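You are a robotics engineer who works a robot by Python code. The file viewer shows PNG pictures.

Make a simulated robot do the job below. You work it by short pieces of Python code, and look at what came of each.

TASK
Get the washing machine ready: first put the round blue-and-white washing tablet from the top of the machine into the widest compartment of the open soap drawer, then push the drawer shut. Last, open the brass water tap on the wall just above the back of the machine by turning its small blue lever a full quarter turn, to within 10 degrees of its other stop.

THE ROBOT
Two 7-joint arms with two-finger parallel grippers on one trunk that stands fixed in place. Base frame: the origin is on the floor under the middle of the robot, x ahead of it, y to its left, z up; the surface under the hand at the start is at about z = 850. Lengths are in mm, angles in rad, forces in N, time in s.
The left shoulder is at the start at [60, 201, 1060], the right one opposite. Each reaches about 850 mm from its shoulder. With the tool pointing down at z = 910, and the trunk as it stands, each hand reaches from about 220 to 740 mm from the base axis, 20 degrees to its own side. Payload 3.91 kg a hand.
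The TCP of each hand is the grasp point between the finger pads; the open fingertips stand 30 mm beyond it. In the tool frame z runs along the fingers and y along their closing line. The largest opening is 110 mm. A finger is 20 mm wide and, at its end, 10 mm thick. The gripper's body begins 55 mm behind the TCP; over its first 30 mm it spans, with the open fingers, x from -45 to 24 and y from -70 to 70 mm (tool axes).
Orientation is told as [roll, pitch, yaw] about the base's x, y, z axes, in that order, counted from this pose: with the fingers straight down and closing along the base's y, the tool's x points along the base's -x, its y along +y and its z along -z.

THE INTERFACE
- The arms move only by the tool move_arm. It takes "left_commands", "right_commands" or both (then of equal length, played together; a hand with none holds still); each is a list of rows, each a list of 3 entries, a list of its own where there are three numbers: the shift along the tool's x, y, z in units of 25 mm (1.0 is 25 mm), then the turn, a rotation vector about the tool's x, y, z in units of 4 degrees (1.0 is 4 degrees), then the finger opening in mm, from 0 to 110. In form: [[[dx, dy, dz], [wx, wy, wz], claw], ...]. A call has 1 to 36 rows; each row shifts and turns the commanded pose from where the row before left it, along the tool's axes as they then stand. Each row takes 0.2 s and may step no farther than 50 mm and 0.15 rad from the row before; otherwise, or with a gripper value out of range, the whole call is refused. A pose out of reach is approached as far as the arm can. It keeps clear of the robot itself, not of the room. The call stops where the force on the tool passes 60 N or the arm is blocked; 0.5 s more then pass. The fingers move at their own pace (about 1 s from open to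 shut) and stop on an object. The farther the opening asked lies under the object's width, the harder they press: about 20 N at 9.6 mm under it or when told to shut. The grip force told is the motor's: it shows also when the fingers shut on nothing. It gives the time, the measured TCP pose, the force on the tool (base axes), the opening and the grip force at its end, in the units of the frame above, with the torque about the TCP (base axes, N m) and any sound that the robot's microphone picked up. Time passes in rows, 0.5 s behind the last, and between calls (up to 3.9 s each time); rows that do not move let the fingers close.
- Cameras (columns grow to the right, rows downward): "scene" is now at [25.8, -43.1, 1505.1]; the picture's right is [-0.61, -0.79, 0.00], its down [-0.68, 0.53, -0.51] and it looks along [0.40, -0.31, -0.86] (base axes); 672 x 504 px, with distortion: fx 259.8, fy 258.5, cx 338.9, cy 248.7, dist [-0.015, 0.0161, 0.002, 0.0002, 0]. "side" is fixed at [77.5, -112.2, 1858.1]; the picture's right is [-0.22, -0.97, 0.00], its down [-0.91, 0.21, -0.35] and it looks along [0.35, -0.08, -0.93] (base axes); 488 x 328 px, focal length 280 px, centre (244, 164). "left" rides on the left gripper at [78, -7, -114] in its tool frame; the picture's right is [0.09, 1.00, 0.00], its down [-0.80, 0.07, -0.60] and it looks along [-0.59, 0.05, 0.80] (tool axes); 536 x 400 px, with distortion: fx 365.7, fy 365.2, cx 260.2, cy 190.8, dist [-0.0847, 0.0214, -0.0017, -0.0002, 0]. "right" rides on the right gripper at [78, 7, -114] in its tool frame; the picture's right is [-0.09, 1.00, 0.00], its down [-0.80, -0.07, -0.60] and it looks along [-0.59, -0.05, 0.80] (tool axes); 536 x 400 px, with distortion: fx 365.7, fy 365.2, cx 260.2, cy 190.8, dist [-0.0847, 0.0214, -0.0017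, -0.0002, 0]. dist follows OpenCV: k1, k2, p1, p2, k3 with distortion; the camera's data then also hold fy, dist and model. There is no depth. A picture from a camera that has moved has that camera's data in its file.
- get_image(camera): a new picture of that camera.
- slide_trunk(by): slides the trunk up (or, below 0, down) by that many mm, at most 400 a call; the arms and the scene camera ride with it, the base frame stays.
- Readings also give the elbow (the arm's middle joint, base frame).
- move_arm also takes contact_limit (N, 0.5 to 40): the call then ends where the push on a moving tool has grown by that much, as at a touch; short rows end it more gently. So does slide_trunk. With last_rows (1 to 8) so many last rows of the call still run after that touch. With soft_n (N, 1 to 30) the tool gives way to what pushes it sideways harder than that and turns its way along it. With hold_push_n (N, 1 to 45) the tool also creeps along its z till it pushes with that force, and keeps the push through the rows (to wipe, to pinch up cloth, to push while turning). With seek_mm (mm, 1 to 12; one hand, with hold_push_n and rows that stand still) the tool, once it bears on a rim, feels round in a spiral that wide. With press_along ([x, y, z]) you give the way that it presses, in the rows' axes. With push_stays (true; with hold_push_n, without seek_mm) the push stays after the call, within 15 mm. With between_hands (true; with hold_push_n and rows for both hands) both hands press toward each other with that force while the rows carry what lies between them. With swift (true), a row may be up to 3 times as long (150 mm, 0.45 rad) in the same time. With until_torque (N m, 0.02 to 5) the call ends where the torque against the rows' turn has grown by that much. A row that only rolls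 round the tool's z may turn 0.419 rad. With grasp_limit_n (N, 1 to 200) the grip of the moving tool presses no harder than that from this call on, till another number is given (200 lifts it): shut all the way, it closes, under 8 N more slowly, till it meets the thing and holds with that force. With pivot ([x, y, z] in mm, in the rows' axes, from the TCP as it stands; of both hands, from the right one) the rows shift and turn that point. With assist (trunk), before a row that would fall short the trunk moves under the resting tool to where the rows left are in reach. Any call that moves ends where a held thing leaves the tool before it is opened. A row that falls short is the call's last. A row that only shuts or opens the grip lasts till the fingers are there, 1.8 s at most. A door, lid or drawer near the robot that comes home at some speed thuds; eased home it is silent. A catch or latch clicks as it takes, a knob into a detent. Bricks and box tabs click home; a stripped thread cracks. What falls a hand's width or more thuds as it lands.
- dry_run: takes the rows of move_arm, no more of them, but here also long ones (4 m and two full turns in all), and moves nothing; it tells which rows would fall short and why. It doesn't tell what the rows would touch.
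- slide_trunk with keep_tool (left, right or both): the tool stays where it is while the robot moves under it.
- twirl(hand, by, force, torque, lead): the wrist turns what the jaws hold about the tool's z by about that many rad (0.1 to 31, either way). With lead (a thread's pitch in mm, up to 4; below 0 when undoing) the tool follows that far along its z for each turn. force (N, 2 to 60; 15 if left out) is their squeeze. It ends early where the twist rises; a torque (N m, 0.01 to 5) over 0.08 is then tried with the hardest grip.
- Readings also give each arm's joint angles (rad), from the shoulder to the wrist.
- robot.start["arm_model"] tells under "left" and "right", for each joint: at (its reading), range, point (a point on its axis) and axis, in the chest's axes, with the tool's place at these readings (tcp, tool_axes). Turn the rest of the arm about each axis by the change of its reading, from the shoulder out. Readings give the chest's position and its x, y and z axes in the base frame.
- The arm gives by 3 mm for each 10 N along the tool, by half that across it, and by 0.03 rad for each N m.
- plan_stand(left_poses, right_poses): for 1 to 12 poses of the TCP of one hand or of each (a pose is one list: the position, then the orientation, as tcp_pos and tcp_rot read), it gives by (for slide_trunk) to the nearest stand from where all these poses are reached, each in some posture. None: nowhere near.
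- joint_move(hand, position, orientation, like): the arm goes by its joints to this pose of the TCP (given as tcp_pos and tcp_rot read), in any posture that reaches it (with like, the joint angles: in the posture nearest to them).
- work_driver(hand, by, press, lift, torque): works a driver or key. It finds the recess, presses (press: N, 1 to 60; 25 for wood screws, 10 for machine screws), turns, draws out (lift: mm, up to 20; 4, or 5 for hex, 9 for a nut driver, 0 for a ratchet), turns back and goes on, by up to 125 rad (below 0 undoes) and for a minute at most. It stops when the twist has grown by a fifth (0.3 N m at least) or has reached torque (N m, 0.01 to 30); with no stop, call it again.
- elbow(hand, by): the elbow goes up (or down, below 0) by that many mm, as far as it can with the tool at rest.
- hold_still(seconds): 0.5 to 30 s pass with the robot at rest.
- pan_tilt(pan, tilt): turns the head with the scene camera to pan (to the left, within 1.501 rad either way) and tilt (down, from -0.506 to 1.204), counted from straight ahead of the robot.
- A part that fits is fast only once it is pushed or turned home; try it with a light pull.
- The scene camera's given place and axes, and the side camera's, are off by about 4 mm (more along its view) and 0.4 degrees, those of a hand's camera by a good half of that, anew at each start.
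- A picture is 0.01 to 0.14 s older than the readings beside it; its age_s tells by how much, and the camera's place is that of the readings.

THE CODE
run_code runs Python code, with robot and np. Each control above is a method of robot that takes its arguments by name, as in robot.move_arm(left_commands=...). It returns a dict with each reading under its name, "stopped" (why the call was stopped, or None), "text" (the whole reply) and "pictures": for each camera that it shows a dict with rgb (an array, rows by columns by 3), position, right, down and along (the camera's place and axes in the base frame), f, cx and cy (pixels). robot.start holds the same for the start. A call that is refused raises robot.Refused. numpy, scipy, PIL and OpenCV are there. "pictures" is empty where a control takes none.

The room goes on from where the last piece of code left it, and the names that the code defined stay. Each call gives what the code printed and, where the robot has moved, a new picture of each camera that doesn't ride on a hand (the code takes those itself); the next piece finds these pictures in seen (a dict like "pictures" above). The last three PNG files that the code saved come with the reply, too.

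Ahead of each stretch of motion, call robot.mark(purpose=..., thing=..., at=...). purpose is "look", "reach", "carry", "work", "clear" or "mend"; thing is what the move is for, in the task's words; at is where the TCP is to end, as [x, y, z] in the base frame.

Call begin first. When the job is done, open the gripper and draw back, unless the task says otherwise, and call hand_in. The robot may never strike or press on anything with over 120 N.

Request:
begin()

```text
The code runs in /workdir/runs/start0.
time_s: 0.0
left_tcp_pos: [376.8, -36.2, 1222.1]
left_tcp_rot: [0.002, 0.003, 0.0]
left_contact_force: [0.8, -0.6, 0.6]
left_ft_torque: [-0.01, 0.03, -0.03]
left_grip_width: 109.8
left_finger_force: 0.1
left_joint angles: [-0.867, 0.49, -0.049, 1.19, -0.216, 1.719, 0.817]
left_elbow: [163.9, 190.6, 1379.9]
right_tcp_pos: [363.0, -466.1, 1180.9]
right_tcp_rot: [0.002, 0.001, 0.002]
right_contact_force: [0.1, -0.5, -0.8]
right_ft_torque: [-0.03, -0.01, 0.02]
right_grip_width: 110.0
right_finger_force: 0.0
right_joint angles: [0.391, 0.07, -0.03, 1.306, -0.316, 1.614, -0.459]
right_elbow: [82.5, -325.9, 1374.8]
trunk travel left (down, up): [-504.0, 86.0]
chest position: [1.0, -0.5, 1059.0]
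chest axes: [[1.0, 0.0, -0.0013], [0.0, 1.0, 0.0011], [0.0013, -0.0011, 1.0]]
head pan, tilt: [-0.656, 1.037]
at 0 s; pictures: scene, side
```

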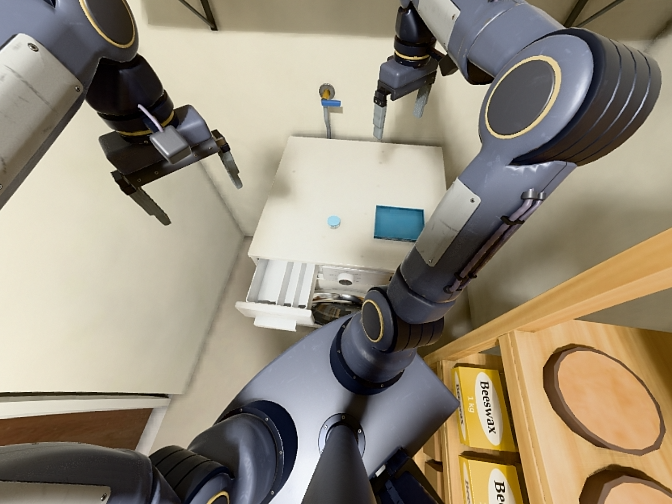

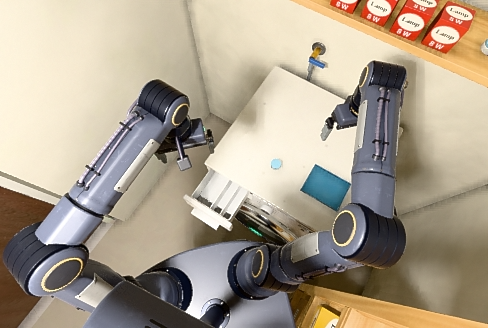

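```python
import cv2, json
from PIL import Image
print(robot.start.keys())
print(robot.start['arm_model'])
P=robot.start['pictures']
for k,v in P.items():
    print(k,{a:b for a,b in v.items() if a!='rgb'})
def save(rgb,name,box=None,s=1):
    im=Image.fromarray(np.asarray(rgb).astype(np.uint8))
    if box: im=im.crop(box)
    im=im.resize((int(im.width*s),int(im.height*s)),Image.BICUBIC)
    im.save(name)
save(P['scene']['rgb'],'a.png',(220,70,460,350),4)
L0=robot.get_image(camera='left'); R0=robot.get_image(camera='right')
print(L0.keys()); print(L0['text'])
save(L0['pictures']['left']['rgb'],'b.png',None,2)
save(R0['pictures']['right']['rgb'],'c.png',None,2)
```

```text
dict_keys(['stopped', 'text', 'time_s', 'left_tcp_pos', 'left_tcp_rot', 'left_contact_force', 'left_ft_torque', 'left_grip_width', 'left_finger_force', 'left_joint angles', 'left_elbow', 'right_tcp_pos', 'right_tcp_rot', 'right_contact_force', 'right_ft_torque', 'right_grip_width', 'right_finger_force', 'right_joint angles', 'right_elbow', 'trunk travel left (down, up)', 'chest position', 'chest axes', 'head pan, tilt', 'pictures', 'arm_model'])
{'left': {'at': [-0.86708, 0.49009, -0.04835, 1.19031, -0.21572, 1.71845, 0.81716], 'range': [[-2.25147, 2.25147], [-1.46608, 2.05949], [-2.56563, 2.56563], [0.03491, 2.6529], [-2.86234, 2.86234], [-2.00713, 2.00713], [-3.00197, 3.00197]], 'point': [[58.8, 147.2, -151.0], [58.6, 202.5, 0.1], [89.4, 199.1, 96.7], [161.1, 191.2, 322.0], [228.7, 119.2, 336.9], [372.2, -33.8, 368.5], [372.3, -33.9, 298.5]], 'axis': [[-0.0012, 0.3439, 0.939], [0.7628, 0.6076, -0.2215], [-0.3033, 0.0335, -0.9523], [0.7343, 0.6452, -0.2111], [-0.6766, 0.7211, -0.1491], [0.7292, 0.6843, 0.0005], [-0.0017, 0.0012, 1.0]], 'slides': [False, False, False, False, False, False, False], 'tcp':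 [372.6, -34.0, 163.5], 'tool_axes': [[-1.0, 0.0, -0.0017], [0.0, 1.0, -0.0012], [0.0017, -0.0012, -1.0]]}, 'right': {'at': [0.39165, 0.07016, -0.03019, 1.30603, -0.3159, 1.61478, -0.45955], 'range': [[-2.25147, 2.25147], [-1.46608, 2.05949], [-2.56563, 2.56563], [0.03491, 2.6529], [-2.86234, 2.86234], [-2.00713, 2.00713], [-3.00197, 3.00197]], 'point': [[58.8, -145.3, -150.7], [58.6, -200.3, 0.5], [65.0, -237.4, 94.7], [80.1, -324.0, 314.3], [169.5, -368.3, 318.9], [359.4, -462.4, 328.6], [359.5, -462.4, 258.6]], 'axis': [[0.0012, 0.3419, -0.9398], [0.3813, 0.8686, 0.3165], [0.0635, -0.3662, 0.9284], [0.409, 0.8581, 0.3105], [0.8952, -0.4433, 0.0458], [0.4438, 0.8961, 0.0001], [0.0017, -0.0007, -1.0]], 'slides': [False, False, False, False, False, False, False], 'tcp': [359.7, -462.5, 123.6], 'tool_axes': [[-1.0, 0.0002, -0.0017], [0.0002, 1.0, -0.0007], [0.0017, -0.0007, -1.0]]}}
scene {'position': array([  25.8,  -43.1, 1505.1]), 'right': array([-0.6103, -0.7922,  0.    ]), 'down': array([-0.6828,  0.526 , -0.5071]), 'along': array([ 0.4017, -0.3094, -0.8619]), 'f': 259.8, 'cx': 338.9, 'cy': 248.7, 'fy': 258.5, 'dist': array([-0.015 ,  0.0161,  0.002 ,  0.0002,  0.    ]), 'model': 'radial', 'age_s': 0.124}
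right {'position': array([ 287.4, -459.4, 1295.6]), 'right': array([0.0899, 0.9959, 0.0028]), 'down': array([ 0.8012, -0.074 ,  0.5938]), 'along': array([ 0.5916, -0.0511, -0.8046]), 'f': 365.7, 'cx': 260.2, 'cy': 190.8, 'fy': 365.2, 'dist': array([-0.0847,  0.0214, -0.0017, -0.0002,  0.    ]), 'model': 'radial', 'age_s': 0.128}
left {'position': array([ 298.1,  -45.3, 1335. ]), 'right': array([-8.800e-02,  9.961e-01,  5.000e-04]), 'down': array([0.8023, 0.0705, 0.5927]), 'along': array([ 0.5905,  0.0526, -0.8054]), 'f': 365.7, 'cx': 260.2, 'cy': 190.8, 'fy': 365.2, 'dist': array([-0.0847,  0.0214, -0.0017, -0.0002,  0.    ]), 'model': 'radial', 'age_s': 0.134}
side {'position': array([  77.5, -112.2, 1858.1]), 'right': array([-0.2245, -0.9745,  0.    ]), 'down': array([-0.911 ,  0.2098, -0.355 ]), 'along': array([ 0.3459, -0.0797, -0.9349]), 'f': 279.8, 'cx': 244.0, 'cy': 164.0, 'age_s': 0.107}
dict_keys(['stopped', 'text', 'taken', 'pictures'])
taken
at 0 s; pictures: a.png, b.png, c.png
```

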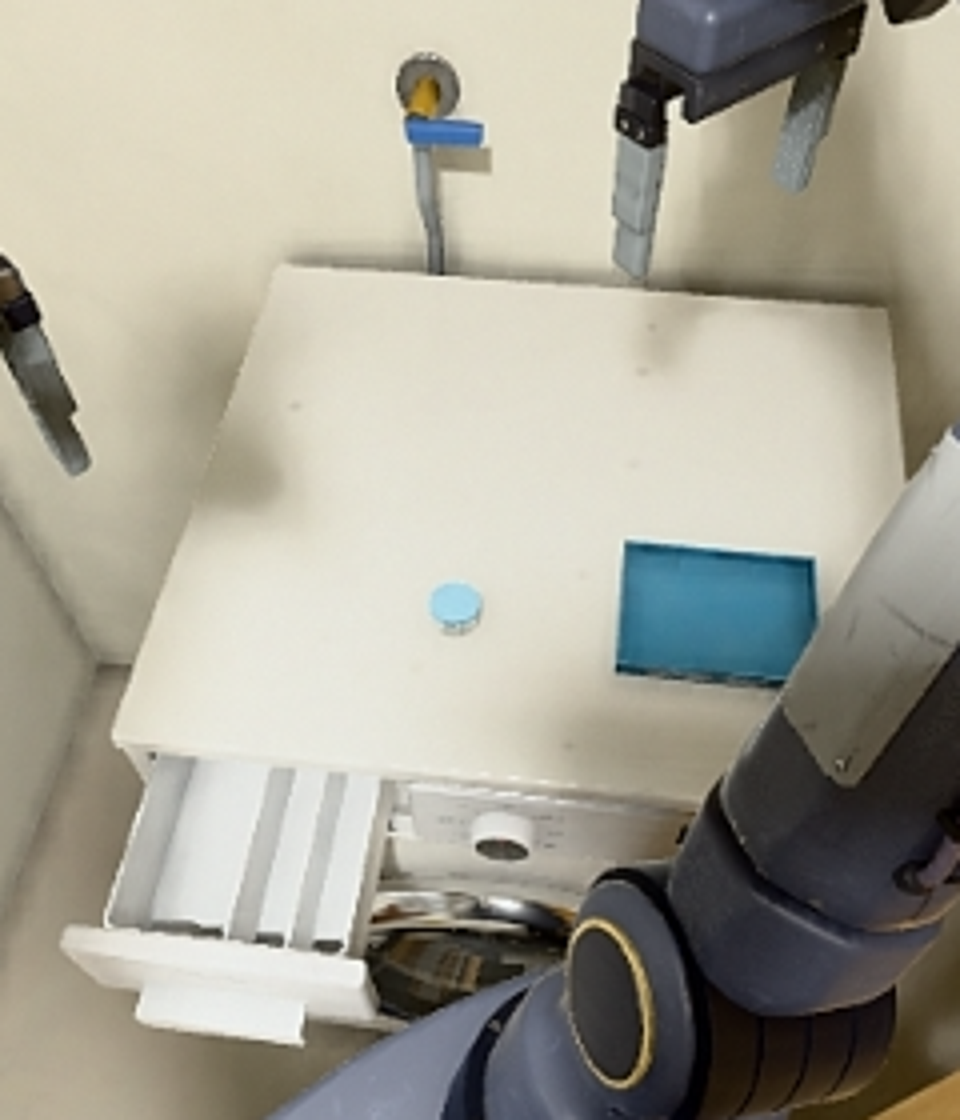

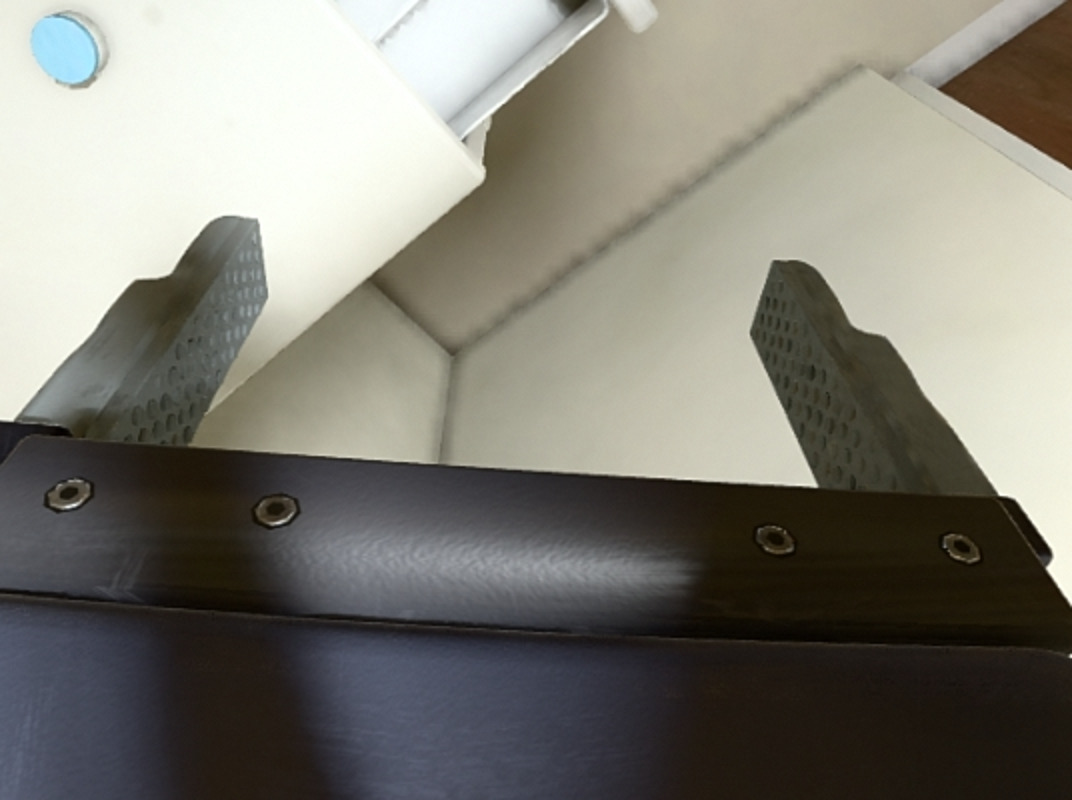

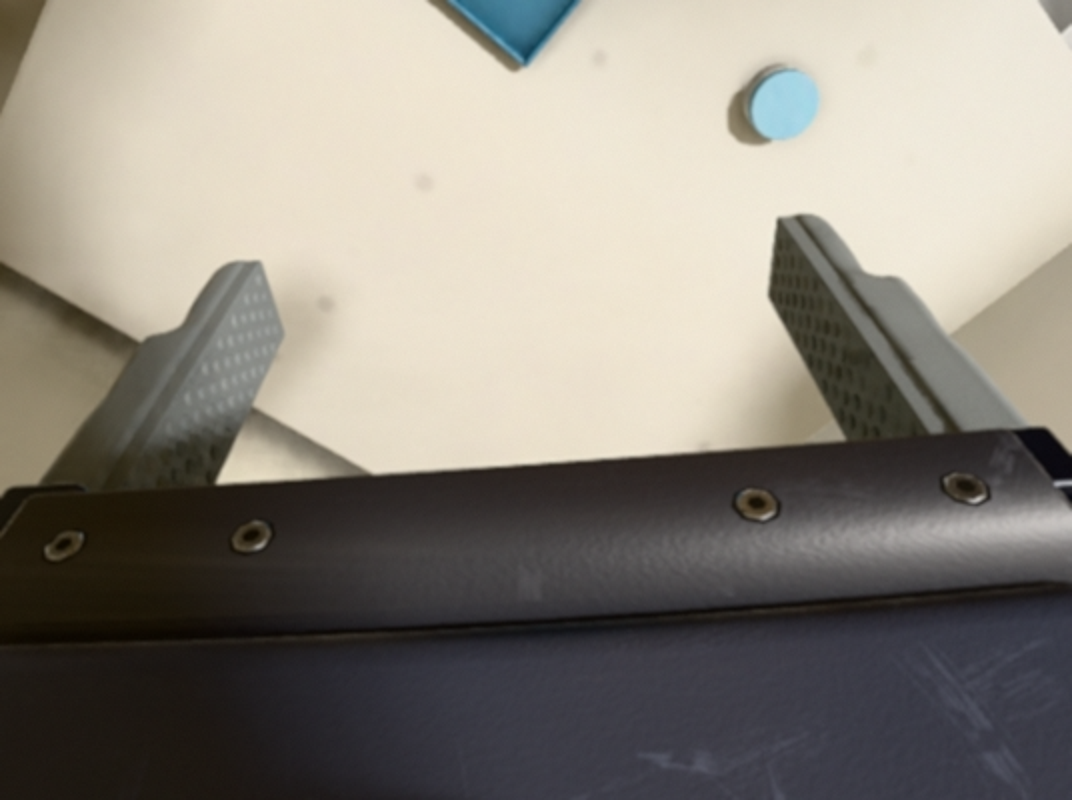

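```python
from scipy.spatial.transform import Rotation as Rot
def ray(c,u,v):
    K=np.array([[c['f'],0,c['cx']],[0,c.get('fy',c['f']),c['cy']],[0,0,1.]])
    d=np.array(c.get('dist',np.zeros(5)),float)
    p=cv2.undistortPointsIter(np.array([[[u,v]]],float),K,d,None,None,(3,100,1e-9))[0,0]
    r=np.array(c['right'])*p[0]+np.array(c['down'])*p[1]+np.array(c['along'])
    return np.array(c['position'],float), r/np.linalg.norm(r)
def proj(c,X):
    X=np.atleast_2d(np.array(X,float))-np.array(c['position'])
    Xc=np.stack([X@c['right'],X@c['down'],X@c['along']],1)
    K=np.array([[c['f'],0,c['cx']],[0,c.get('fy',c['f']),c['cy']],[0,0,1.]])
    d=np.array(c.get('dist',np.zeros(5)),float)
    return cv2.projectPoints(Xc,np.zeros(3),np.zeros(3),K,d)[0][:,0]
def tri(obs):
    A=np.zeros((3,3));b=np.zeros(3)
    rs=[ray(*o) for o in obs]
    for o,r in rs:
        M=np.eye(3)-np.outer(r,r);A+=M;b+=M@o
    X=np.linalg.solve(A,b)
    return X.round(1),[round(float(np.linalg.norm(np.cross(X-o,r))),1) for o,r in rs]
def onz(c,u,v,z):
    o,r=ray(c,u,v);return (o+r*(z-o[2])/r[2]).round(1)
np.set_printoptions(suppress=True,precision=3)
S0=P['scene'];D0=P['side'];l0=L0['pictures']['left'];r0=R0['pictures']['right']
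def blob(c,box):
    x0,y0,x1,y1=box
    im=c['rgb'][y0:y1,x0:x1].astype(int)
    m=(im[...,2]-im[...,0])>25
    ys,xs=np.nonzero(m)
    return xs.mean()+x0,ys.mean()+y0,m.sum()
bs=[blob(S0,(320,208,348,235)),blob(D0,(266,154,288,176)),blob(l0,(5,0,70,60)),blob(r0,(360,20,420,80))]
print(bs)
print(tri([(c,b[0],b[1]) for c,b in zip([S0,D0,l0,r0],bs)]))
print(tri([(c,b[0],b[1]) for c,b in list(zip([S0,D0,l0,r0],bs))[2:]]))
save(S0['rgb'],'a.png',(225,245,335,345),10)
save(D0['rgb'],'b.png',(170,150,290,250),9)
a=Image.fromarray(S0['rgb']).crop((305,75,355,145)).resize((700,980),Image.BICUBIC)
b=Image.fromarray(D0['rgb']).crop((290,30,340,100)).resize((700,980),Image.BICUBIC)
im=Image.new('RGB',(1400,980));im.paste(a,(0,0));im.paste(b,(700,0));im.save('c.png')
```

```text
[(np.float64(333.20754716981133), np.float64(220.5), np.int64(106)), (np.float64(275.4533333333333), np.float64(163.33333333333334), np.int64(75)), (np.float64(31.863982589771492), np.float64(24.03373231773667), np.int64(919)), (np.float64(391.80415754923416), np.float64(51.806345733041574), np.int64(914))]
(array([ 415.4, -316.7,  867.8]), [3.7, 5.4, 3.2, 1.7])
(array([ 414.6, -317.1,  867.6]), [2.4, 2.4])
at 0 s; pictures: a.png, b.png, c.png
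```

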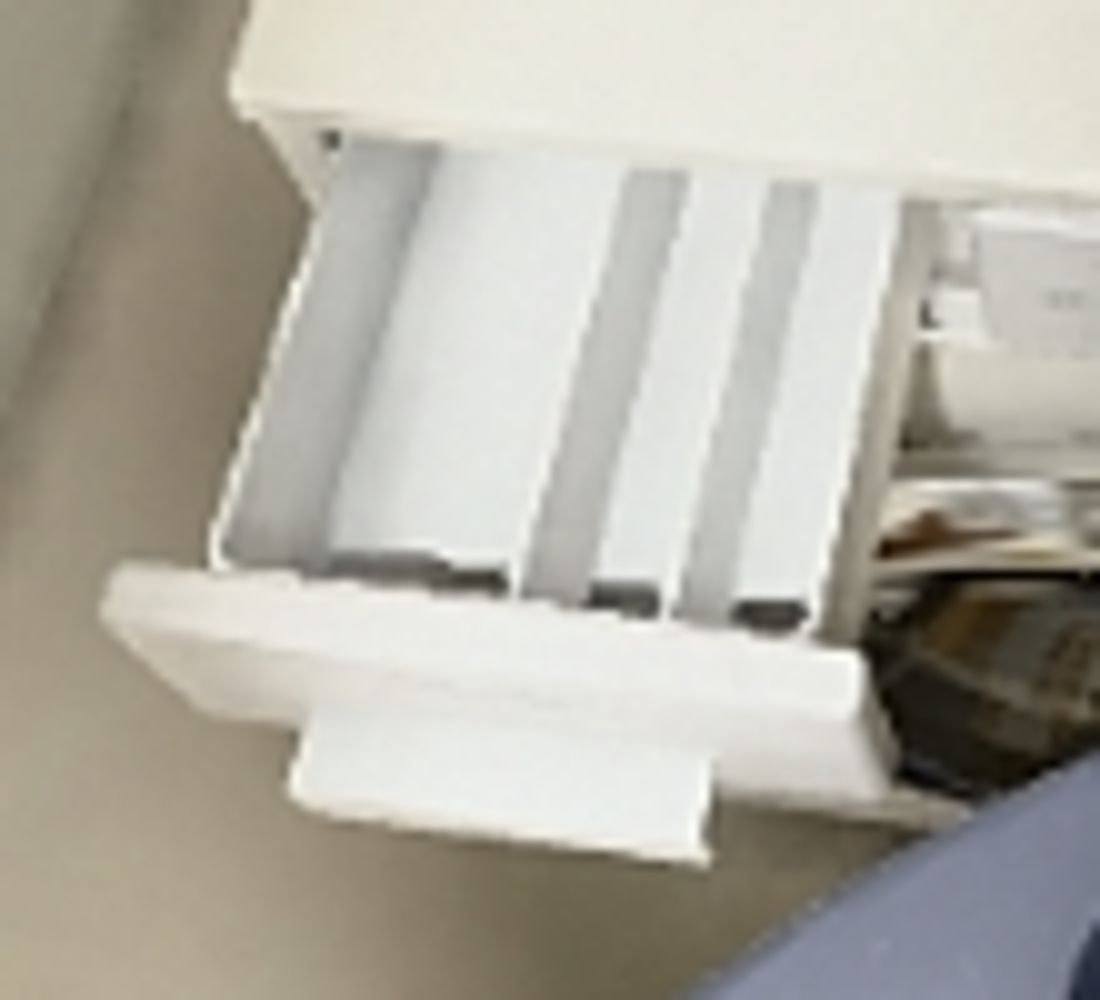

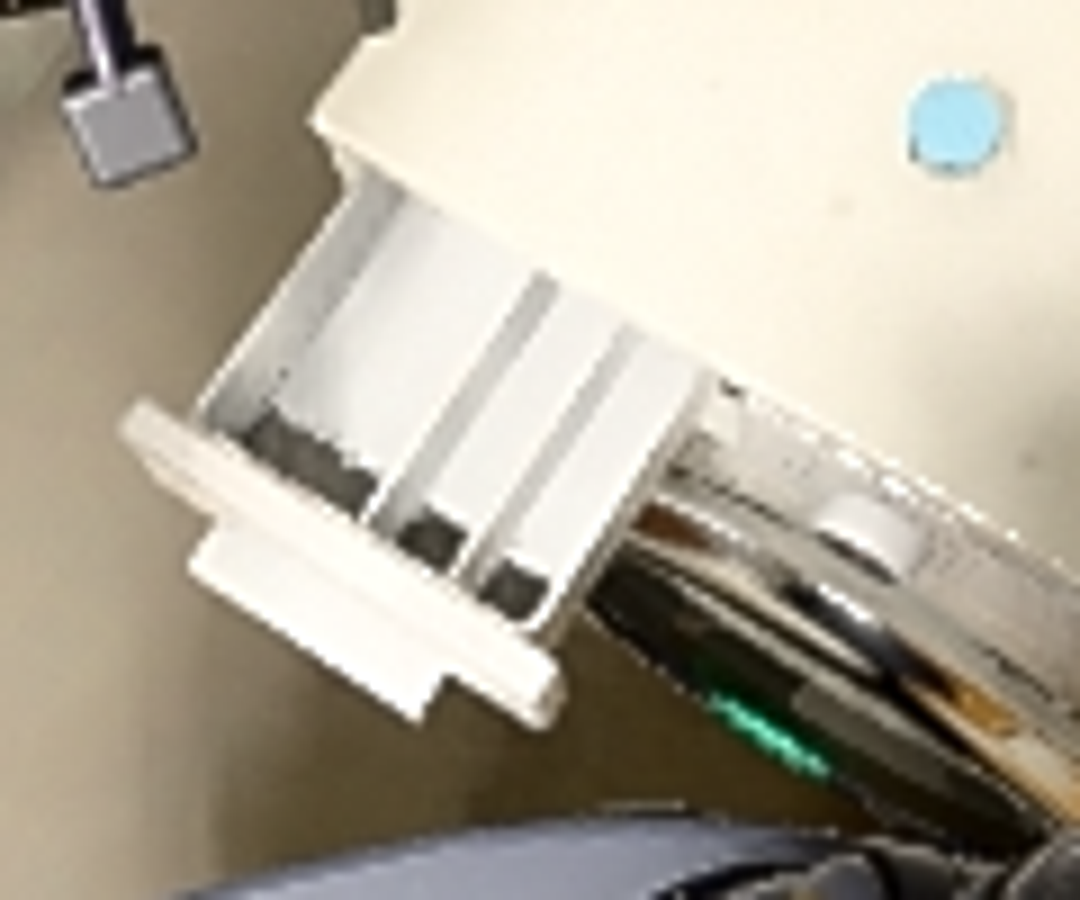

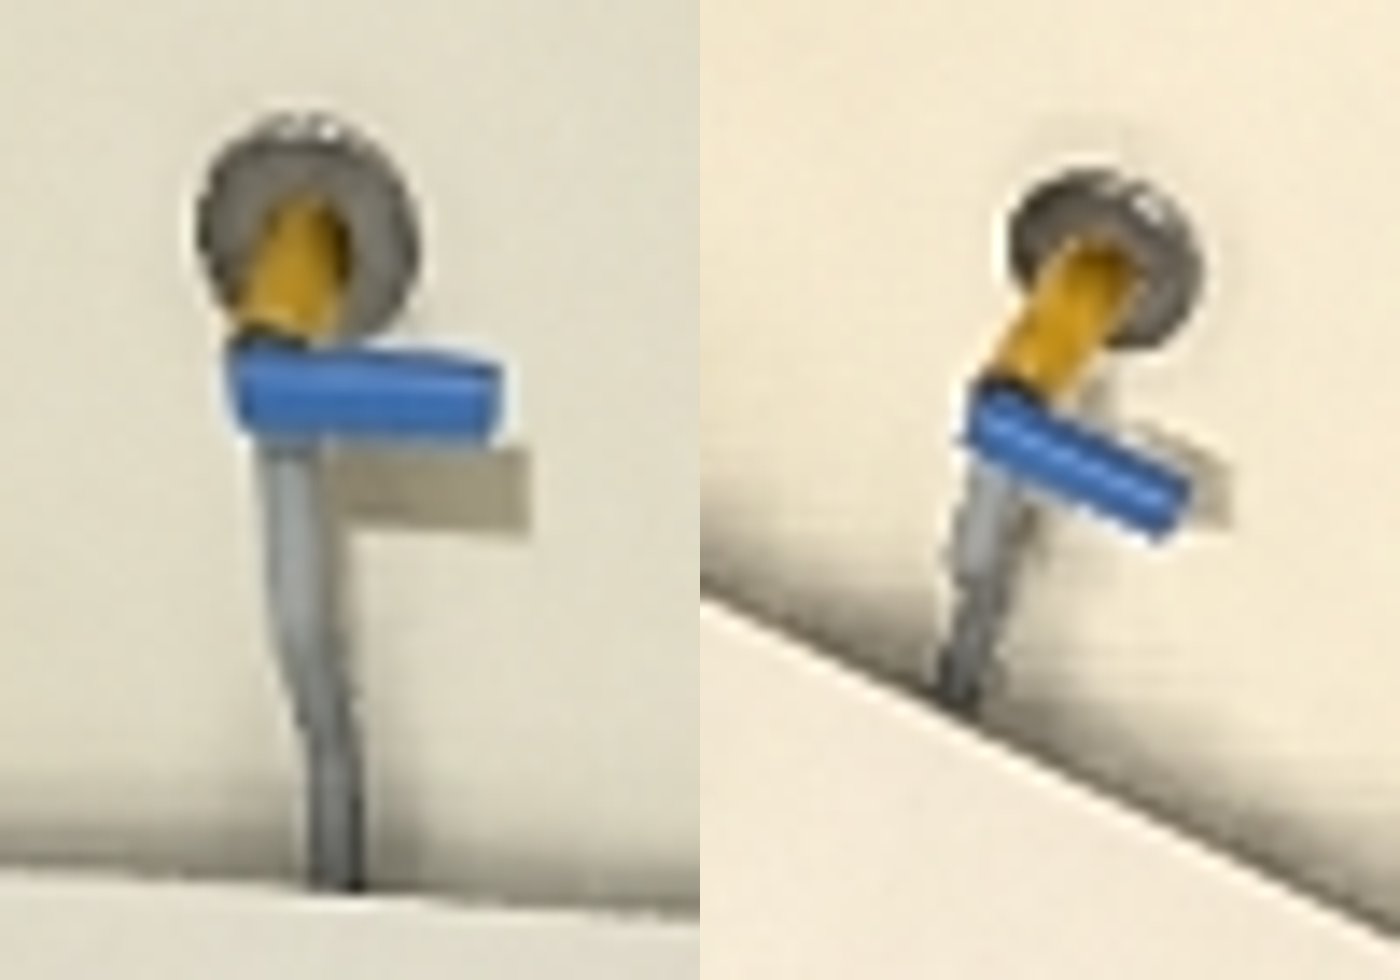

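```python
def px(x0,y0,s): return lambda X,Y:(x0+X/s-.5,y0+Y/s-.5)
a=px(225,245,10);b=px(170,150,9);a4=px(220,70,4);h=px(0,0,2)
print('FL corner',tri([(S0,*a(232,92)),(D0,*b(312,120)),(l0,*h(484,172))]))
for n,p in dict(FL=(113,735),BL=(277,264),BR=(886,309),F2=(700,803)).items(): print(n,onz(S0,*a4(*p),850))
print('side BL',onz(D0,276,66,850), 'FL',onz(D0,*b(312,120),850),'F2',onz(D0,*b(1075,570),850))
print('BL',tri([(S0,*a4(277,264)),(D0,276,66)]))
for n,p,q in [('panel TL back',(122,565),(143,400)),('panel TL front',(103,605),(120,428)),('panel TR back',(860,652),(556,660)),('panel TR front',(855,712),(535,700)),
 ('handle L',(290,785),(190,565)),('handle R',(708,855),(418,718)),('handle R root',(712,762),(445,675)),('left wall front',(215,555),(195,415)),('div1 front',(515,590),(362,520)),('div2 front',(667,610),(452,575)),('right wall front',(815,630),(533,630)),
 ('div1 back',(625,172),(535,270)),('knob',(1253,650),(860,560))]:
    print(n,tri([(S0,*a(*p)),(D0,*b(*q))]), onz(S0,*a(*p),830),onz(D0,*b(*q),830))
c1=px(305,75,14);c2=px(290-50,30,14)
for n,p,q in [('rose',(308,235),(1105,258)),('lever L',(232,388),(972,418)),('lever R',(498,400),(1178,512)),('hub',(268,345),(1005,390))]:
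    print(n,tri([(S0,*c1(*p)),(D0,*c2(*q))]))
save(l0['rgb'],'a.png',(0,0,340,120),4)
save(r0['rgb'],'b.png',(340,10,440,100),10)
```

```text
FL corner (array([483. , -54.4, 848.7]), [5.0, 8.3, 4.3])
FL [480.5 -59.5 850. ]
BL [ 867.7 -440.5  850. ]
BR [ 453.9 -866.9  850. ]
F2 [ 181.  -358.4  850. ]
side BL [ 872.6 -441.3  850. ] FL [489.7 -49.4 850. ] F2 [ 230.  -314.1  850. ]
BL (array([ 878.3, -444.6,  842.1]), [0.8, 0.8])
panel TL back (array([399.9,  43.1, 792.3]), [5.6, 5.6]) [378.7  33.3 830. ] [389.7  43.  830. ]
panel TL front (array([385.7,  51.8, 805.6]), [6.4, 6.4]) [371.6  42.4 830. ] [379.9  54.2 830. ]
panel TR back (array([ 243.2, -107.6,  821.5]), [5.4, 5.4]) [ 237.2 -111.   830. ] [ 245.1 -103.3  830. ]
panel TR front (array([227.8, -96.3, 831.3]), [5.6, 5.6]) [ 224.8 -100.9  830. ] [231.4 -91.8 830. ]
handle L (array([334.6,  40.7, 744.3]), [6.5, 6.5]) [298.   25.6 830. ] [316.5  34.8 830. ]
handle R (array([243.6, -45.3, 750.1]), [7.0, 7.0]) [217.2 -50.4 830. ] [235.  -44.6 830. ]
handle R root (array([254.3, -60.8, 782.6]), [5.6, 5.6]) [236.5 -64.1 830. ] [249.3 -58.4 830. ]
left wall front (array([388.6,  21.8, 789. ]), [6.5, 6.5]) [365.8  12.1 830. ] [378.4  22.8 830. ]
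div1 front (array([322.9, -41.4, 801.3]), [6.7, 6.7]) [307.8 -47.3 830. ] [319.  -37.3 830. ]
div2 front (array([290.7, -73. , 804.4]), [5.7, 5.7]) [278.2 -76.6 830. ] [288.3 -69.  830. ]
right wall front (array([ 258.2, -101.4,  814.7]), [6.0, 6.0]) [ 249.5 -104.9  830. ] [259.  -96.7 830. ]
div1 back (array([ 410.8, -134.8,  813.3]), [6.4, 6.4]) [ 398.1 -137.9  830. ] [ 408.7 -129.   830. ]
knob (array([ 331.3, -313.8,  242.9]), [30.0, 30.0]) [ 174.2 -193.8  830. ] [ 256.8 -233.3  830. ]
rose (array([ 788.4, -572.1, 1012.3]), [3.3, 3.3])
lever L (array([ 745.5, -519.5, 1011.7]), [2.3, 2.3])
lever R (array([ 700.4, -562.9, 1014.3]), [3.6, 3.6])
hub (array([ 745.6, -528.6, 1019. ]), [3.9, 3.9])
at 0 s; pictures: a.png, b.png
```

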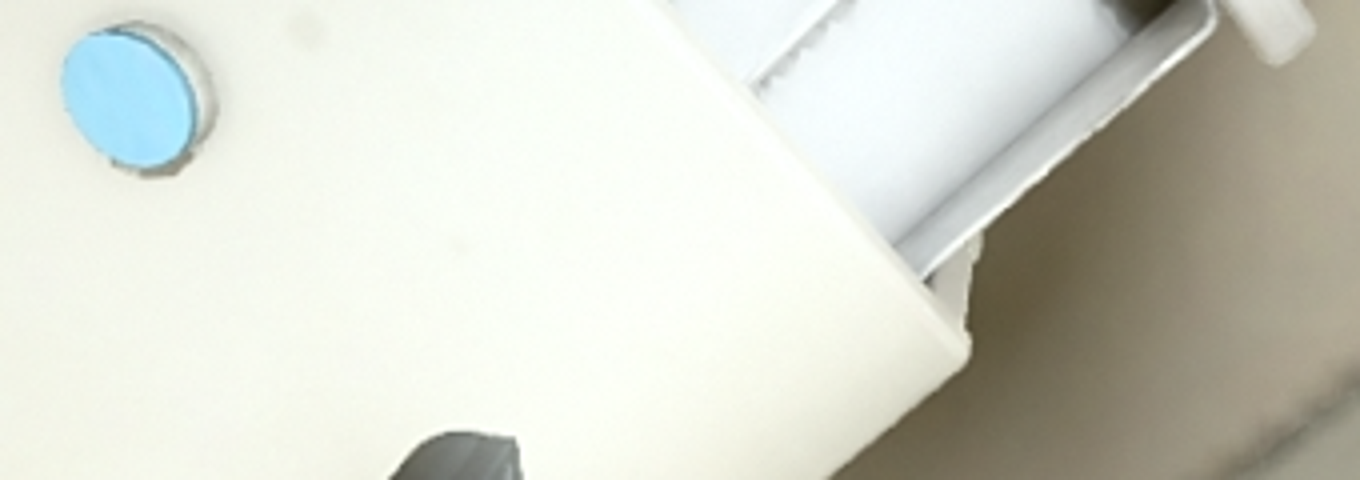

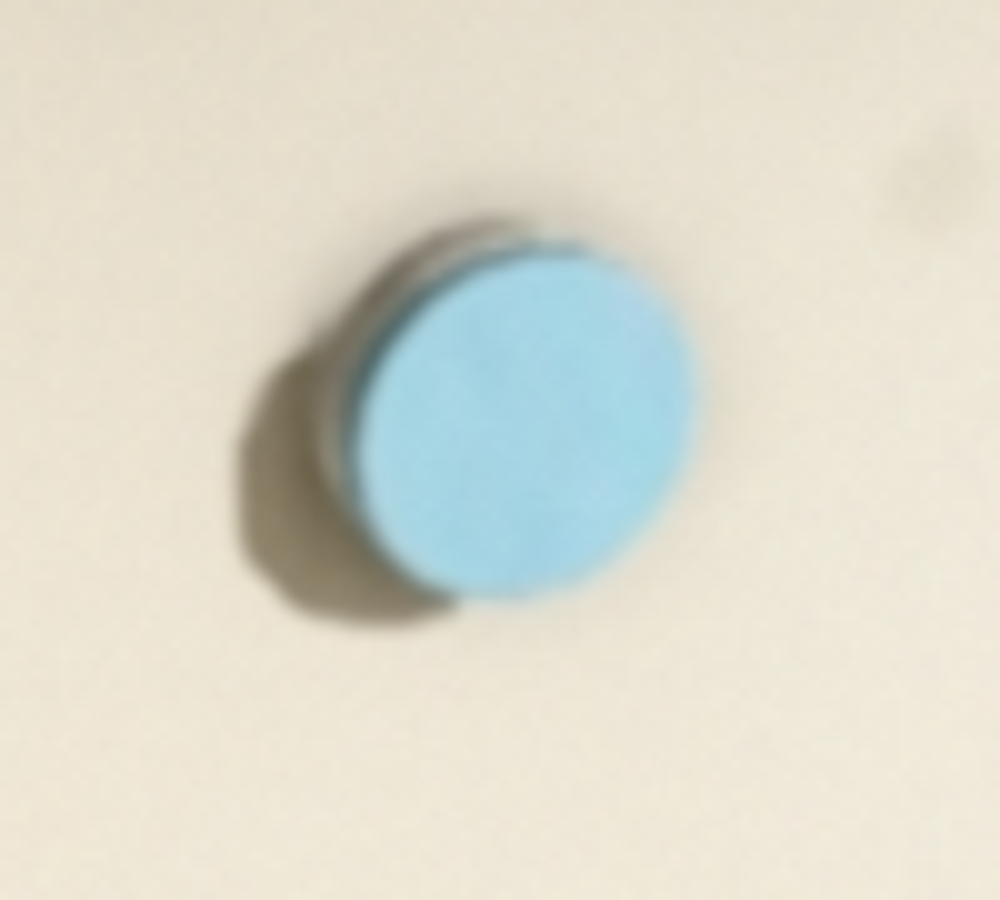

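```python
h4=px(0,0,4)
pts=[onz(l0,*h4(*p),850) for p in [(655,0),(968,350),(830,479)]]+[onz(l0,*h(210,410),850)]
print(pts)
for i,j in [(0,1),(1,3)]:
    v=pts[j]-pts[i];print(np.degrees(np.arctan2(v[1],v[0])))
pr=[onz(r0,*h(*p),850) for p in [(0,262),(372,473),(955,330),(1071,243),(0,115),(47,0),(1040,0),(1071,55)]]
print(pr)
v=pr[1]-pr[0];print(np.degrees(np.arctan2(v[1],v[0])))
ang=np.radians(-44.6)
ed=np.array([np.cos(ang),np.sin(ang),0]);el=np.array([-np.sin(ang),np.cos(ang),0]);ez=np.array([0,0,1.])
O=np.array([482,-56,0.])
def M(X): X=np.array(X)-O; return np.array([X@ed,X@el,X[2]]).round(1)
def W(d,l,z): return O+d*ed+l*el+z*ez
print([M(p) for p in pts]);print([M(p) for p in pr])
# tablet outline
for c,box in [(l0,(5,0,70,60)),(r0,(360,20,420,80))]:
    x0,y0,x1,y1=box
    im=c['rgb'][y0:y1,x0:x1].astype(int)
    m=(((im[...,2]-im[...,0])>15)&(im[...,2]>170)).astype(np.uint8)
    cn=max(cv2.findContours(m,cv2.RETR_EXTERNAL,cv2.CHAIN_APPROX_NONE)[0],key=len)[:,0]
    Q=np.array([onz(c,u+x0,v+y0,867.6)[:2] for u,v in cn],np.float32)
    print(cv2.fitEllipse(Q))
def lz(c,u,v,zs=(830,820,810,790,780,770,760)):
    return [tuple(float(t) for t in M(onz(c,u,v,z))) for z in zs]
print('left wall top  L',lz(l0,*h4(1070,152)))
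print('left wall top  S',lz(S0,*a(270,345)))
print('left wall top  D',lz(D0,*b(275,300)))
print('left wall floor L',lz(l0,*h4(1020,128)))
print('left wall floor S',lz(S0,*a(383,345)))
print('left wall floor D',lz(D0,*b(335,300)))
print('div top L',lz(l0,*h4(795,38)))
print('div top S',lz(S0,*a(567,370)))
print('div floor S',lz(S0,*a(645,370)))
print('wall front corner L',lz(l0,*h4(1215,25)))
print('panel corner L',lz(l0,*h4(1275,66)),lz(l0,*h4(1316,32)))
print(M(tri([(S0,*a(122,565)),(l0,*h4(1275,66))])[0]),M(tri([(S0,*a(103,605)),(l0,*h4(1316,32))])[0]),M(tri([(S0,*a(215,555)),(l0,*h4(1212,22))])[0]),M(tri([(S0,*a(232,92)),(l0,*h4(968,350))])[0]))
```

```text
[array([ 377.3, -155.9,  850. ]), array([480.1, -54.6, 850. ]), array([ 532.5, -101.5,  850. ]), array([ 706.6, -277.8,  850. ])]
44.57892149942343
-44.57955819743056
[array([ 477.6, -841.4,  850. ]), array([ 697.4, -620.8,  850. ]), array([ 596.7, -163.3,  850. ]), array([530.8, -97.2, 850. ]), array([ 380.9, -790.3,  850. ]), array([ 322.5, -730.9,  850. ]), array([ 372.4, -168.6,  850. ]), array([ 404.1, -140. ,  850. ])]
45.10407941233788
[array([  -4.4, -144.6,  850. ]), array([ -2.3,  -0.3, 850. ]), array([ 67.9,   3.1, 850. ]), array([315.7,  -0.2, 850. ])]
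[array([ 548.3, -562.3,  850. ]), array([ 549.9, -250.9,  850. ]), array([157. ,   4.1, 850. ]), array([ 63.7,   4.9, 850. ]), array([ 443.6, -593.8,  850. ]), array([ 360.3, -592.5,  850. ]), array([   1. , -157.1,  850. ]), array([   3.5, -114.5,  850. ])]
((412.5630798339844, -316.7626037597656), (39.136016845703125, 43.33833694458008), 25.878572463989258)
((417.9905090332031, -316.31585693359375), (38.40111541748047, 39.10247039794922), 88.11768341064453)
left wall top  L [(-68.1, -24.3, 830.0), (-66.7, -22.4, 820.0), (-65.3, -20.5, 810.0), (-62.6, -16.6, 790.0), (-61.1, -14.6, 780.0), (-59.7, -12.8, 770.0), (-58.3, -10.8, 760.0)]
left wall top  S [(-68.6, -29.9, 830.0), (-64.7, -25.7, 820.0), (-60.7, -21.5, 810.0), (-52.8, -13.2, 790.0), (-48.9, -9.1, 780.0), (-44.9, -4.8, 770.0), (-41.0, -0.7, 760.0)]
left wall top  D [(-70.2, -16.4, 830.0), (-68.5, -13.5, 820.0), (-66.8, -10.5, 810.0), (-63.2, -4.5, 790.0), (-61.6, -1.5, 780.0), (-59.8, 1.5, 770.0), (-58.1, 4.5, 760.0)]
left wall floor L [(-60.5, -40.8, 830.0), (-59.0, -39.2, 820.0), (-57.4, -37.6, 810.0), (-54.3, -34.4, 790.0), (-52.8, -32.8, 780.0), (-51.2, -31.3, 770.0), (-49.7, -29.6, 760.0)]
left wall floor S [(-64.6, -61.6, 830.0), (-60.7, -57.9, 820.0), (-56.7, -54.2, 810.0), (-48.8, -46.8, 790.0), (-44.7, -43.1, 780.0), (-40.7, -39.5, 770.0), (-36.8, -35.7, 760.0)]
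left wall floor D [(-56.8, -38.2, 830.0), (-55.0, -35.4, 820.0), (-53.1, -32.7, 810.0), (-49.4, -27.1, 790.0), (-47.5, -24.3, 780.0), (-45.6, -21.5, 770.0), (-43.8, -18.7, 760.0)]
div top L [(-24.2, -108.5, 830.0), (-21.9, -108.2, 820.0), (-19.6, -108.0, 810.0), (-15.2, -107.5, 790.0), (-12.9, -107.3, 780.0), (-10.6, -107.0, 770.0), (-8.4, -106.7, 760.0)]
div top S [(-65.9, -115.1, 830.0), (-61.9, -112.1, 820.0), (-57.9, -109.2, 810.0), (-49.9, -103.5, 790.0), (-46.0, -100.5, 780.0), (-42.0, -97.6, 770.0), (-38.1, -94.7, 760.0)]
div floor S [(-63.3, -136.8, 830.0), (-59.2, -134.2, 820.0), (-55.2, -131.6, 810.0), (-47.1, -126.5, 790.0), (-43.2, -123.9, 780.0), (-39.1, -121.3, 770.0), (-35.1, -118.8, 760.0)]
wall front corner L [(-128.4, -24.8, 830.0), (-128.1, -22.9, 820.0), (-127.9, -21.0, 810.0), (-127.5, -17.2, 790.0), (-127.4, -15.2, 780.0), (-127.2, -13.3, 770.0), (-126.9, -11.4, 760.0)]
panel corner L [(-135.8, -2.6, 830.0), (-135.8, -0.2, 820.0), (-135.7, 2.1, 810.0), (-135.6, 6.9, 790.0), (-135.5, 9.2, 780.0), (-135.5, 11.6, 770.0), (-135.5, 13.9, 760.0)] [(-151.8, -2.5, 830.0), (-152.2, -0.2, 820.0), (-152.4, 2.1, 810.0), (-153.0, 6.9, 790.0), (-153.2, 9.2, 780.0), (-153.4, 11.6, 770.0), (-153.8, 13.9, 760.0)]
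[-134.4   -2.   819. ] [-150.    -5.8  832.5] [-126.6  -24.6  813.2] [ -0.2  -1.2 847.4]
at 0 s; pictures: none, as the robot has not moved
```

```python
R0m=np.diag([-1.,1,-1])
def Rtool(rot): return Rot.from_euler('xyz',rot).as_matrix()@R0m
def rpy(R): return Rot.from_matrix(R@R0m.T).as_euler('xyz')
st=robot.start
def toolplane(c,u,v,pos,rot,ax,val):
    o,r=ray(c,u,v);R=Rtool(rot);o=R.T@(o-np.array(pos));r=R.T@r
    return (o+r*(val-o[ax])/r[ax]).round(1)
print('right finger in left cam, x=10')
for p in [(775,261),(795,262),(818,272),(853,328),(885,337),(935,410),(995,495),(830,370),(900,490)]:
    print(p,toolplane(l0,*h(*p),st['left_tcp_pos'],st['left_tcp_rot'],0,10),toolplane(l0,*h(*p),st['left_tcp_pos'],st['left_tcp_rot'],1,55))
for p in [(258,219),(222,216),(200,235),(170,276),(135,281),(85,345),(20,418),(268,297),(190,443)]:
    print(p,toolplane(l0,*h(*p),st['left_tcp_pos'],st['left_tcp_rot'],0,10),toolplane(l0,*h(*p),st['left_tcp_pos'],st['left_tcp_rot'],1,-55))
save(S0['rgb'],'a.png',(80,70,260,240),6)
save(S0['rgb'],'b.png',(355,0,475,150),7)
```

```text
right finger in left cam, x=10
(775, 261) [10.  53.9 33.4] [ 8.8 55.  36. ]
(795, 262) [10.  58.7 33.9] [13.8 55.  25.8]
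(818, 272) [10.  62.8 29.9] [17.5 55.  14.4]
(853, 328) [10.  62.1  6.6] [16.9 55.  -5.3]
(885, 337) [10.  67.7  4.2] [ 21.5  55.  -15.2]
(935, 410) [ 10.   67.3 -18.5] [ 21.2  55.  -33.8]
(995, 495) [ 10.   67.4 -38.7] [ 21.2  55.  -50.8]
(830, 370) [10.  51.9 -8.8] [ 6.5 55.  -3.5]
(900, 490) [ 10.   52.2 -38.7] [  6.9  55.  -35.4]
(258, 219) [ 10.  -60.1  33.4] [ 16.9 -55.   18.8]
(222, 216) [ 10.  -68.   33.6] [ 25.2 -55.    1.4]
(200, 235) [ 10.  -69.3  23.8] [ 26.4 -55.   -8.5]
(170, 276) [ 10.  -68.7   6.3] [ 25.8 -55.  -20.9]
(135, 281) [ 10.  -74.1   3.6] [ 30.2 -55.  -30.5]
(85, 345) [ 10.  -73.3 -17.5] [ 29.6 -55.  -44.6]
(20, 418) [ 10.  -73.8 -36.2] [ 30.  -55.  -58.3]
(268, 297) [ 10.  -48.8   1.3] [ -0.6 -55.   18.9]
(190, 443) [ 10.  -48.5 -38.6] [ -1.3 -55.  -26.4]
at 0 s; pictures: a.png, b.png
```

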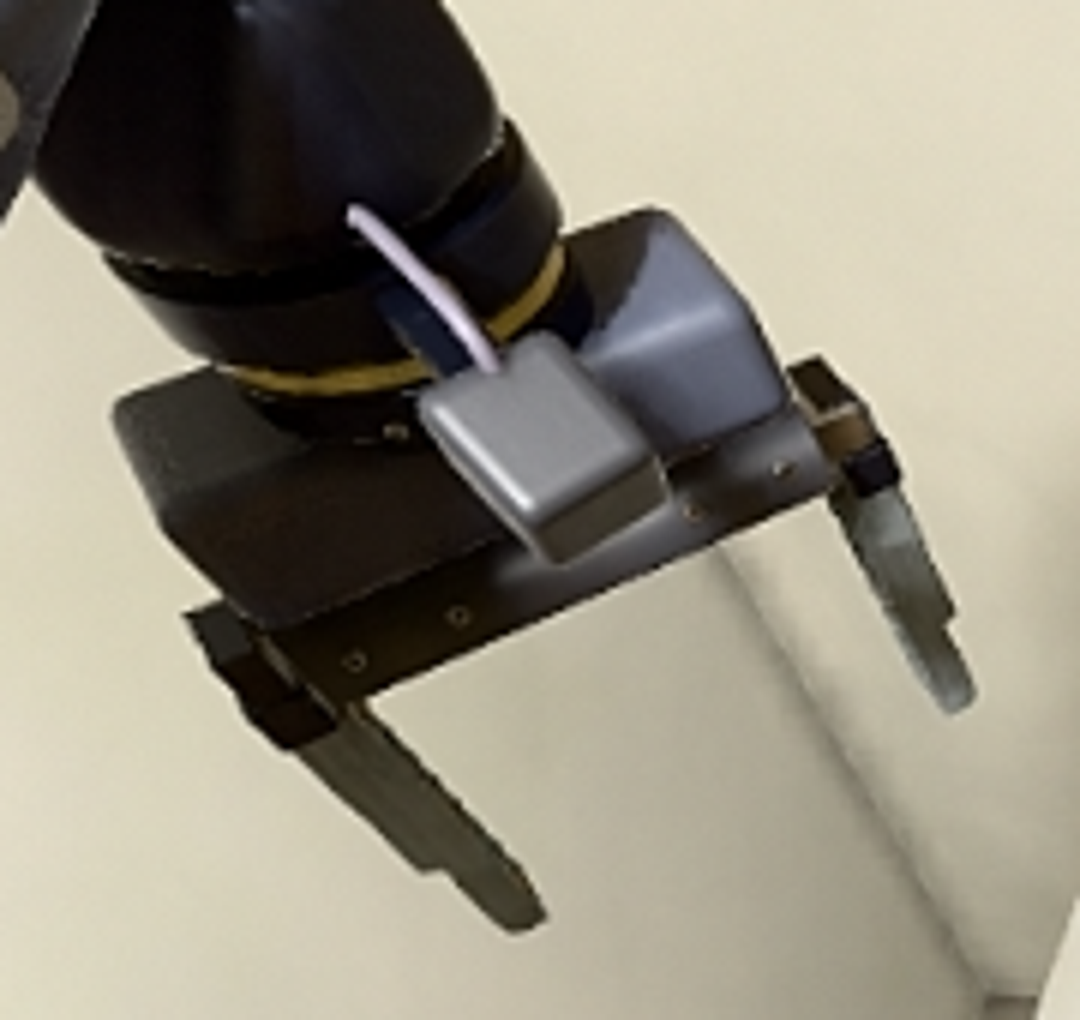

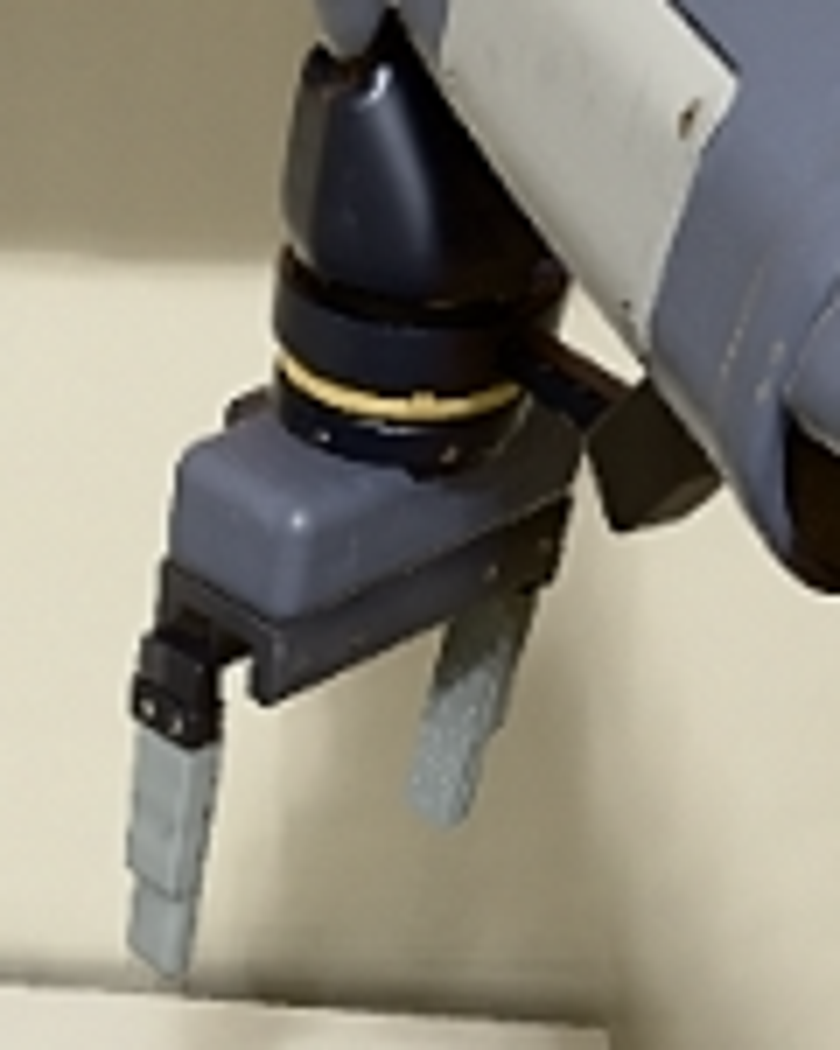

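```python
from scipy.spatial.transform import Slerp
from scipy.interpolate import CubicSpline, PchipInterpolator
state=dict(robot.start)
def cur(hd): return np.array(state[hd+'_tcp_pos'],float),Rtool(state[hd+'_tcp_rot'])
def rows_from(p,R,poses):
    rows=[]
    for q,Q,g in poses:
        rows.append([list(map(float,R.T@(q-p)/25)),list(map(float,Rot.from_matrix(R.T@Q).as_rotvec()/np.radians(4))),float(g)])
        p,R=q,Q
    return rows
def line(p,R,q,Q,g,n,ease=True):
    sl=Slerp([0,1],Rot.from_matrix([R,Q]));out=[]
    for i in range(1,n+1):
        t=i/n
        if ease: t=t*t*(3-2*t)
        out.append((p+(q-p)*t,sl(t).as_matrix(),g))
    return out
def bez(pts,R,Q,g,n,rot_end=1.0,rot_start=0.0):
    pts=[np.array(x,float) for x in pts]
    def B(t):
        a=pts
        while len(a)>1: a=[a[i]*(1-t)+a[i+1]*t for i in range(len(a)-1)]
        return a[0]
    T=np.linspace(0,1,400);X=np.array([B(t) for t in T]);s=np.r_[0,np.cumsum(np.linalg.norm(np.diff(X,axis=0),axis=1))];s/=s[-1]
    sl=Slerp([0,1],Rot.from_matrix([R,Q]));out=[]
    for i in range(1,n+1):
        t=i/n;t=t*t*(3-2*t)
        out.append((B(np.interp(t,s,T)),sl(float(np.clip((t-rot_start)/(rot_end-rot_start),0,1))).as_matrix(),g))
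    return out
def show(r,hd=None):
    print('\n'.join(x for x in r['text'].split('\n') if not (hd and x.startswith('left' if hd=='right' else 'right')) and not x.startswith(('chest axes','head','trunk'))))
    print('stopped:',r['stopped'])
def go(hd,poses,**kw):
    p,R=cur(hd)
    r=robot.move_arm(**{hd+'_commands':rows_from(p,R,poses)},**kw)
    state.update(r);show(r,hd);return r
def dry(hd,poses):
    p,R=cur(hd)
    r=robot.dry_run(**{hd+'_commands':rows_from(p,R,poses)});print(r['text']);return r
tab=np.array([416,-317,0.])
Rd=Rtool([0,0,0])
for hd in ['left','right']:
    print(hd)
    Rp=Rtool([0,-0.0,ang])
    ps=[(tab+[0,0,980],Rd,70),(tab+[0,0,883],Rd,70),(tab+[0,0,930],Rd,38),(W(-78,-66,930),Rd,38),(W(-78,-66,775),Rd,38),(W(-78,-66,890),Rd,45),(W(-200,-112,890),Rp,0),(W(-200,-112,830),Rp,0),(W(-25,-112,830),Rp,0)]
    dry(hd,ps)
print(W(-78,-66,775),W(-200,-112,830))
```

```text
left
every row is in reach
right
every row is in reach
[380.12  -48.226 775.   ] [260.954   4.684 830.   ]
at 0 s; pictures: scene, side
```

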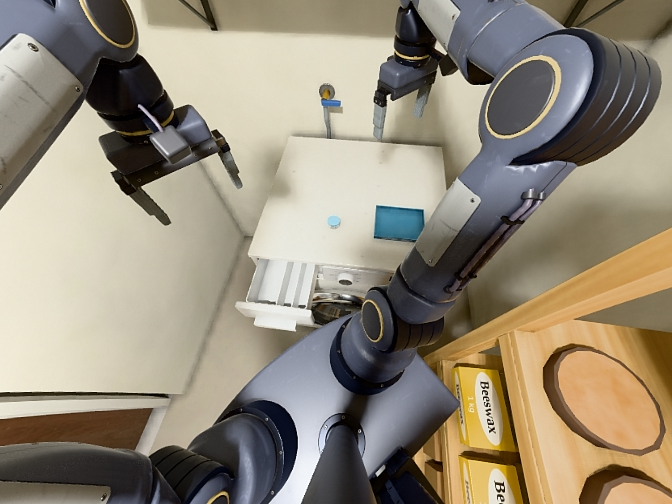

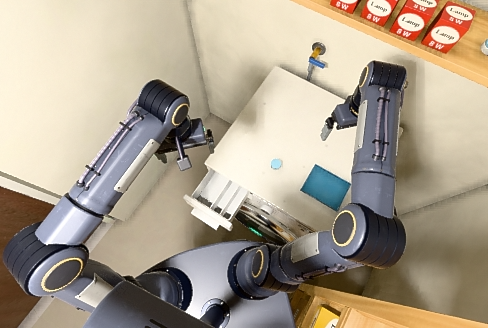

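```python
p,R=cur('left')
q=np.array([414,-314,935.])
robot.mark(purpose='reach',thing='washing tablet',at=[416,-317,883])
ps=bez([p,[385,-110,1060],[412,-300,1000],q],R,Rd,66,16)
r=go('left',ps)
l1=robot.get_image(camera='left')['pictures']['left']
save(l1['rgb'],'a.png',None,2)
```

```text
time_s: 4.2
left_tcp_pos: [413.9, -312.9, 937.1]
left_tcp_rot: [0.001, -0.002, 0.0]
left_contact_force: [0.7, -0.1, 0.8]
left_ft_torque: [-0.03, 0.04, 0.01]
left_grip_width: 66.3
left_finger_force: 0.1
left_joint angles: [-0.974, 1.471, -0.019, 0.532, -0.18, 1.429, 1.021]
left_elbow: [245.2, -46.3, 1186.3]
left joints allow a turn about the tool's z of: [4.189, -2.094]
chest position: [1.5, -2.7, 1060.4]
stopped: None
at 4 s; pictures: scene, side, a.png
```

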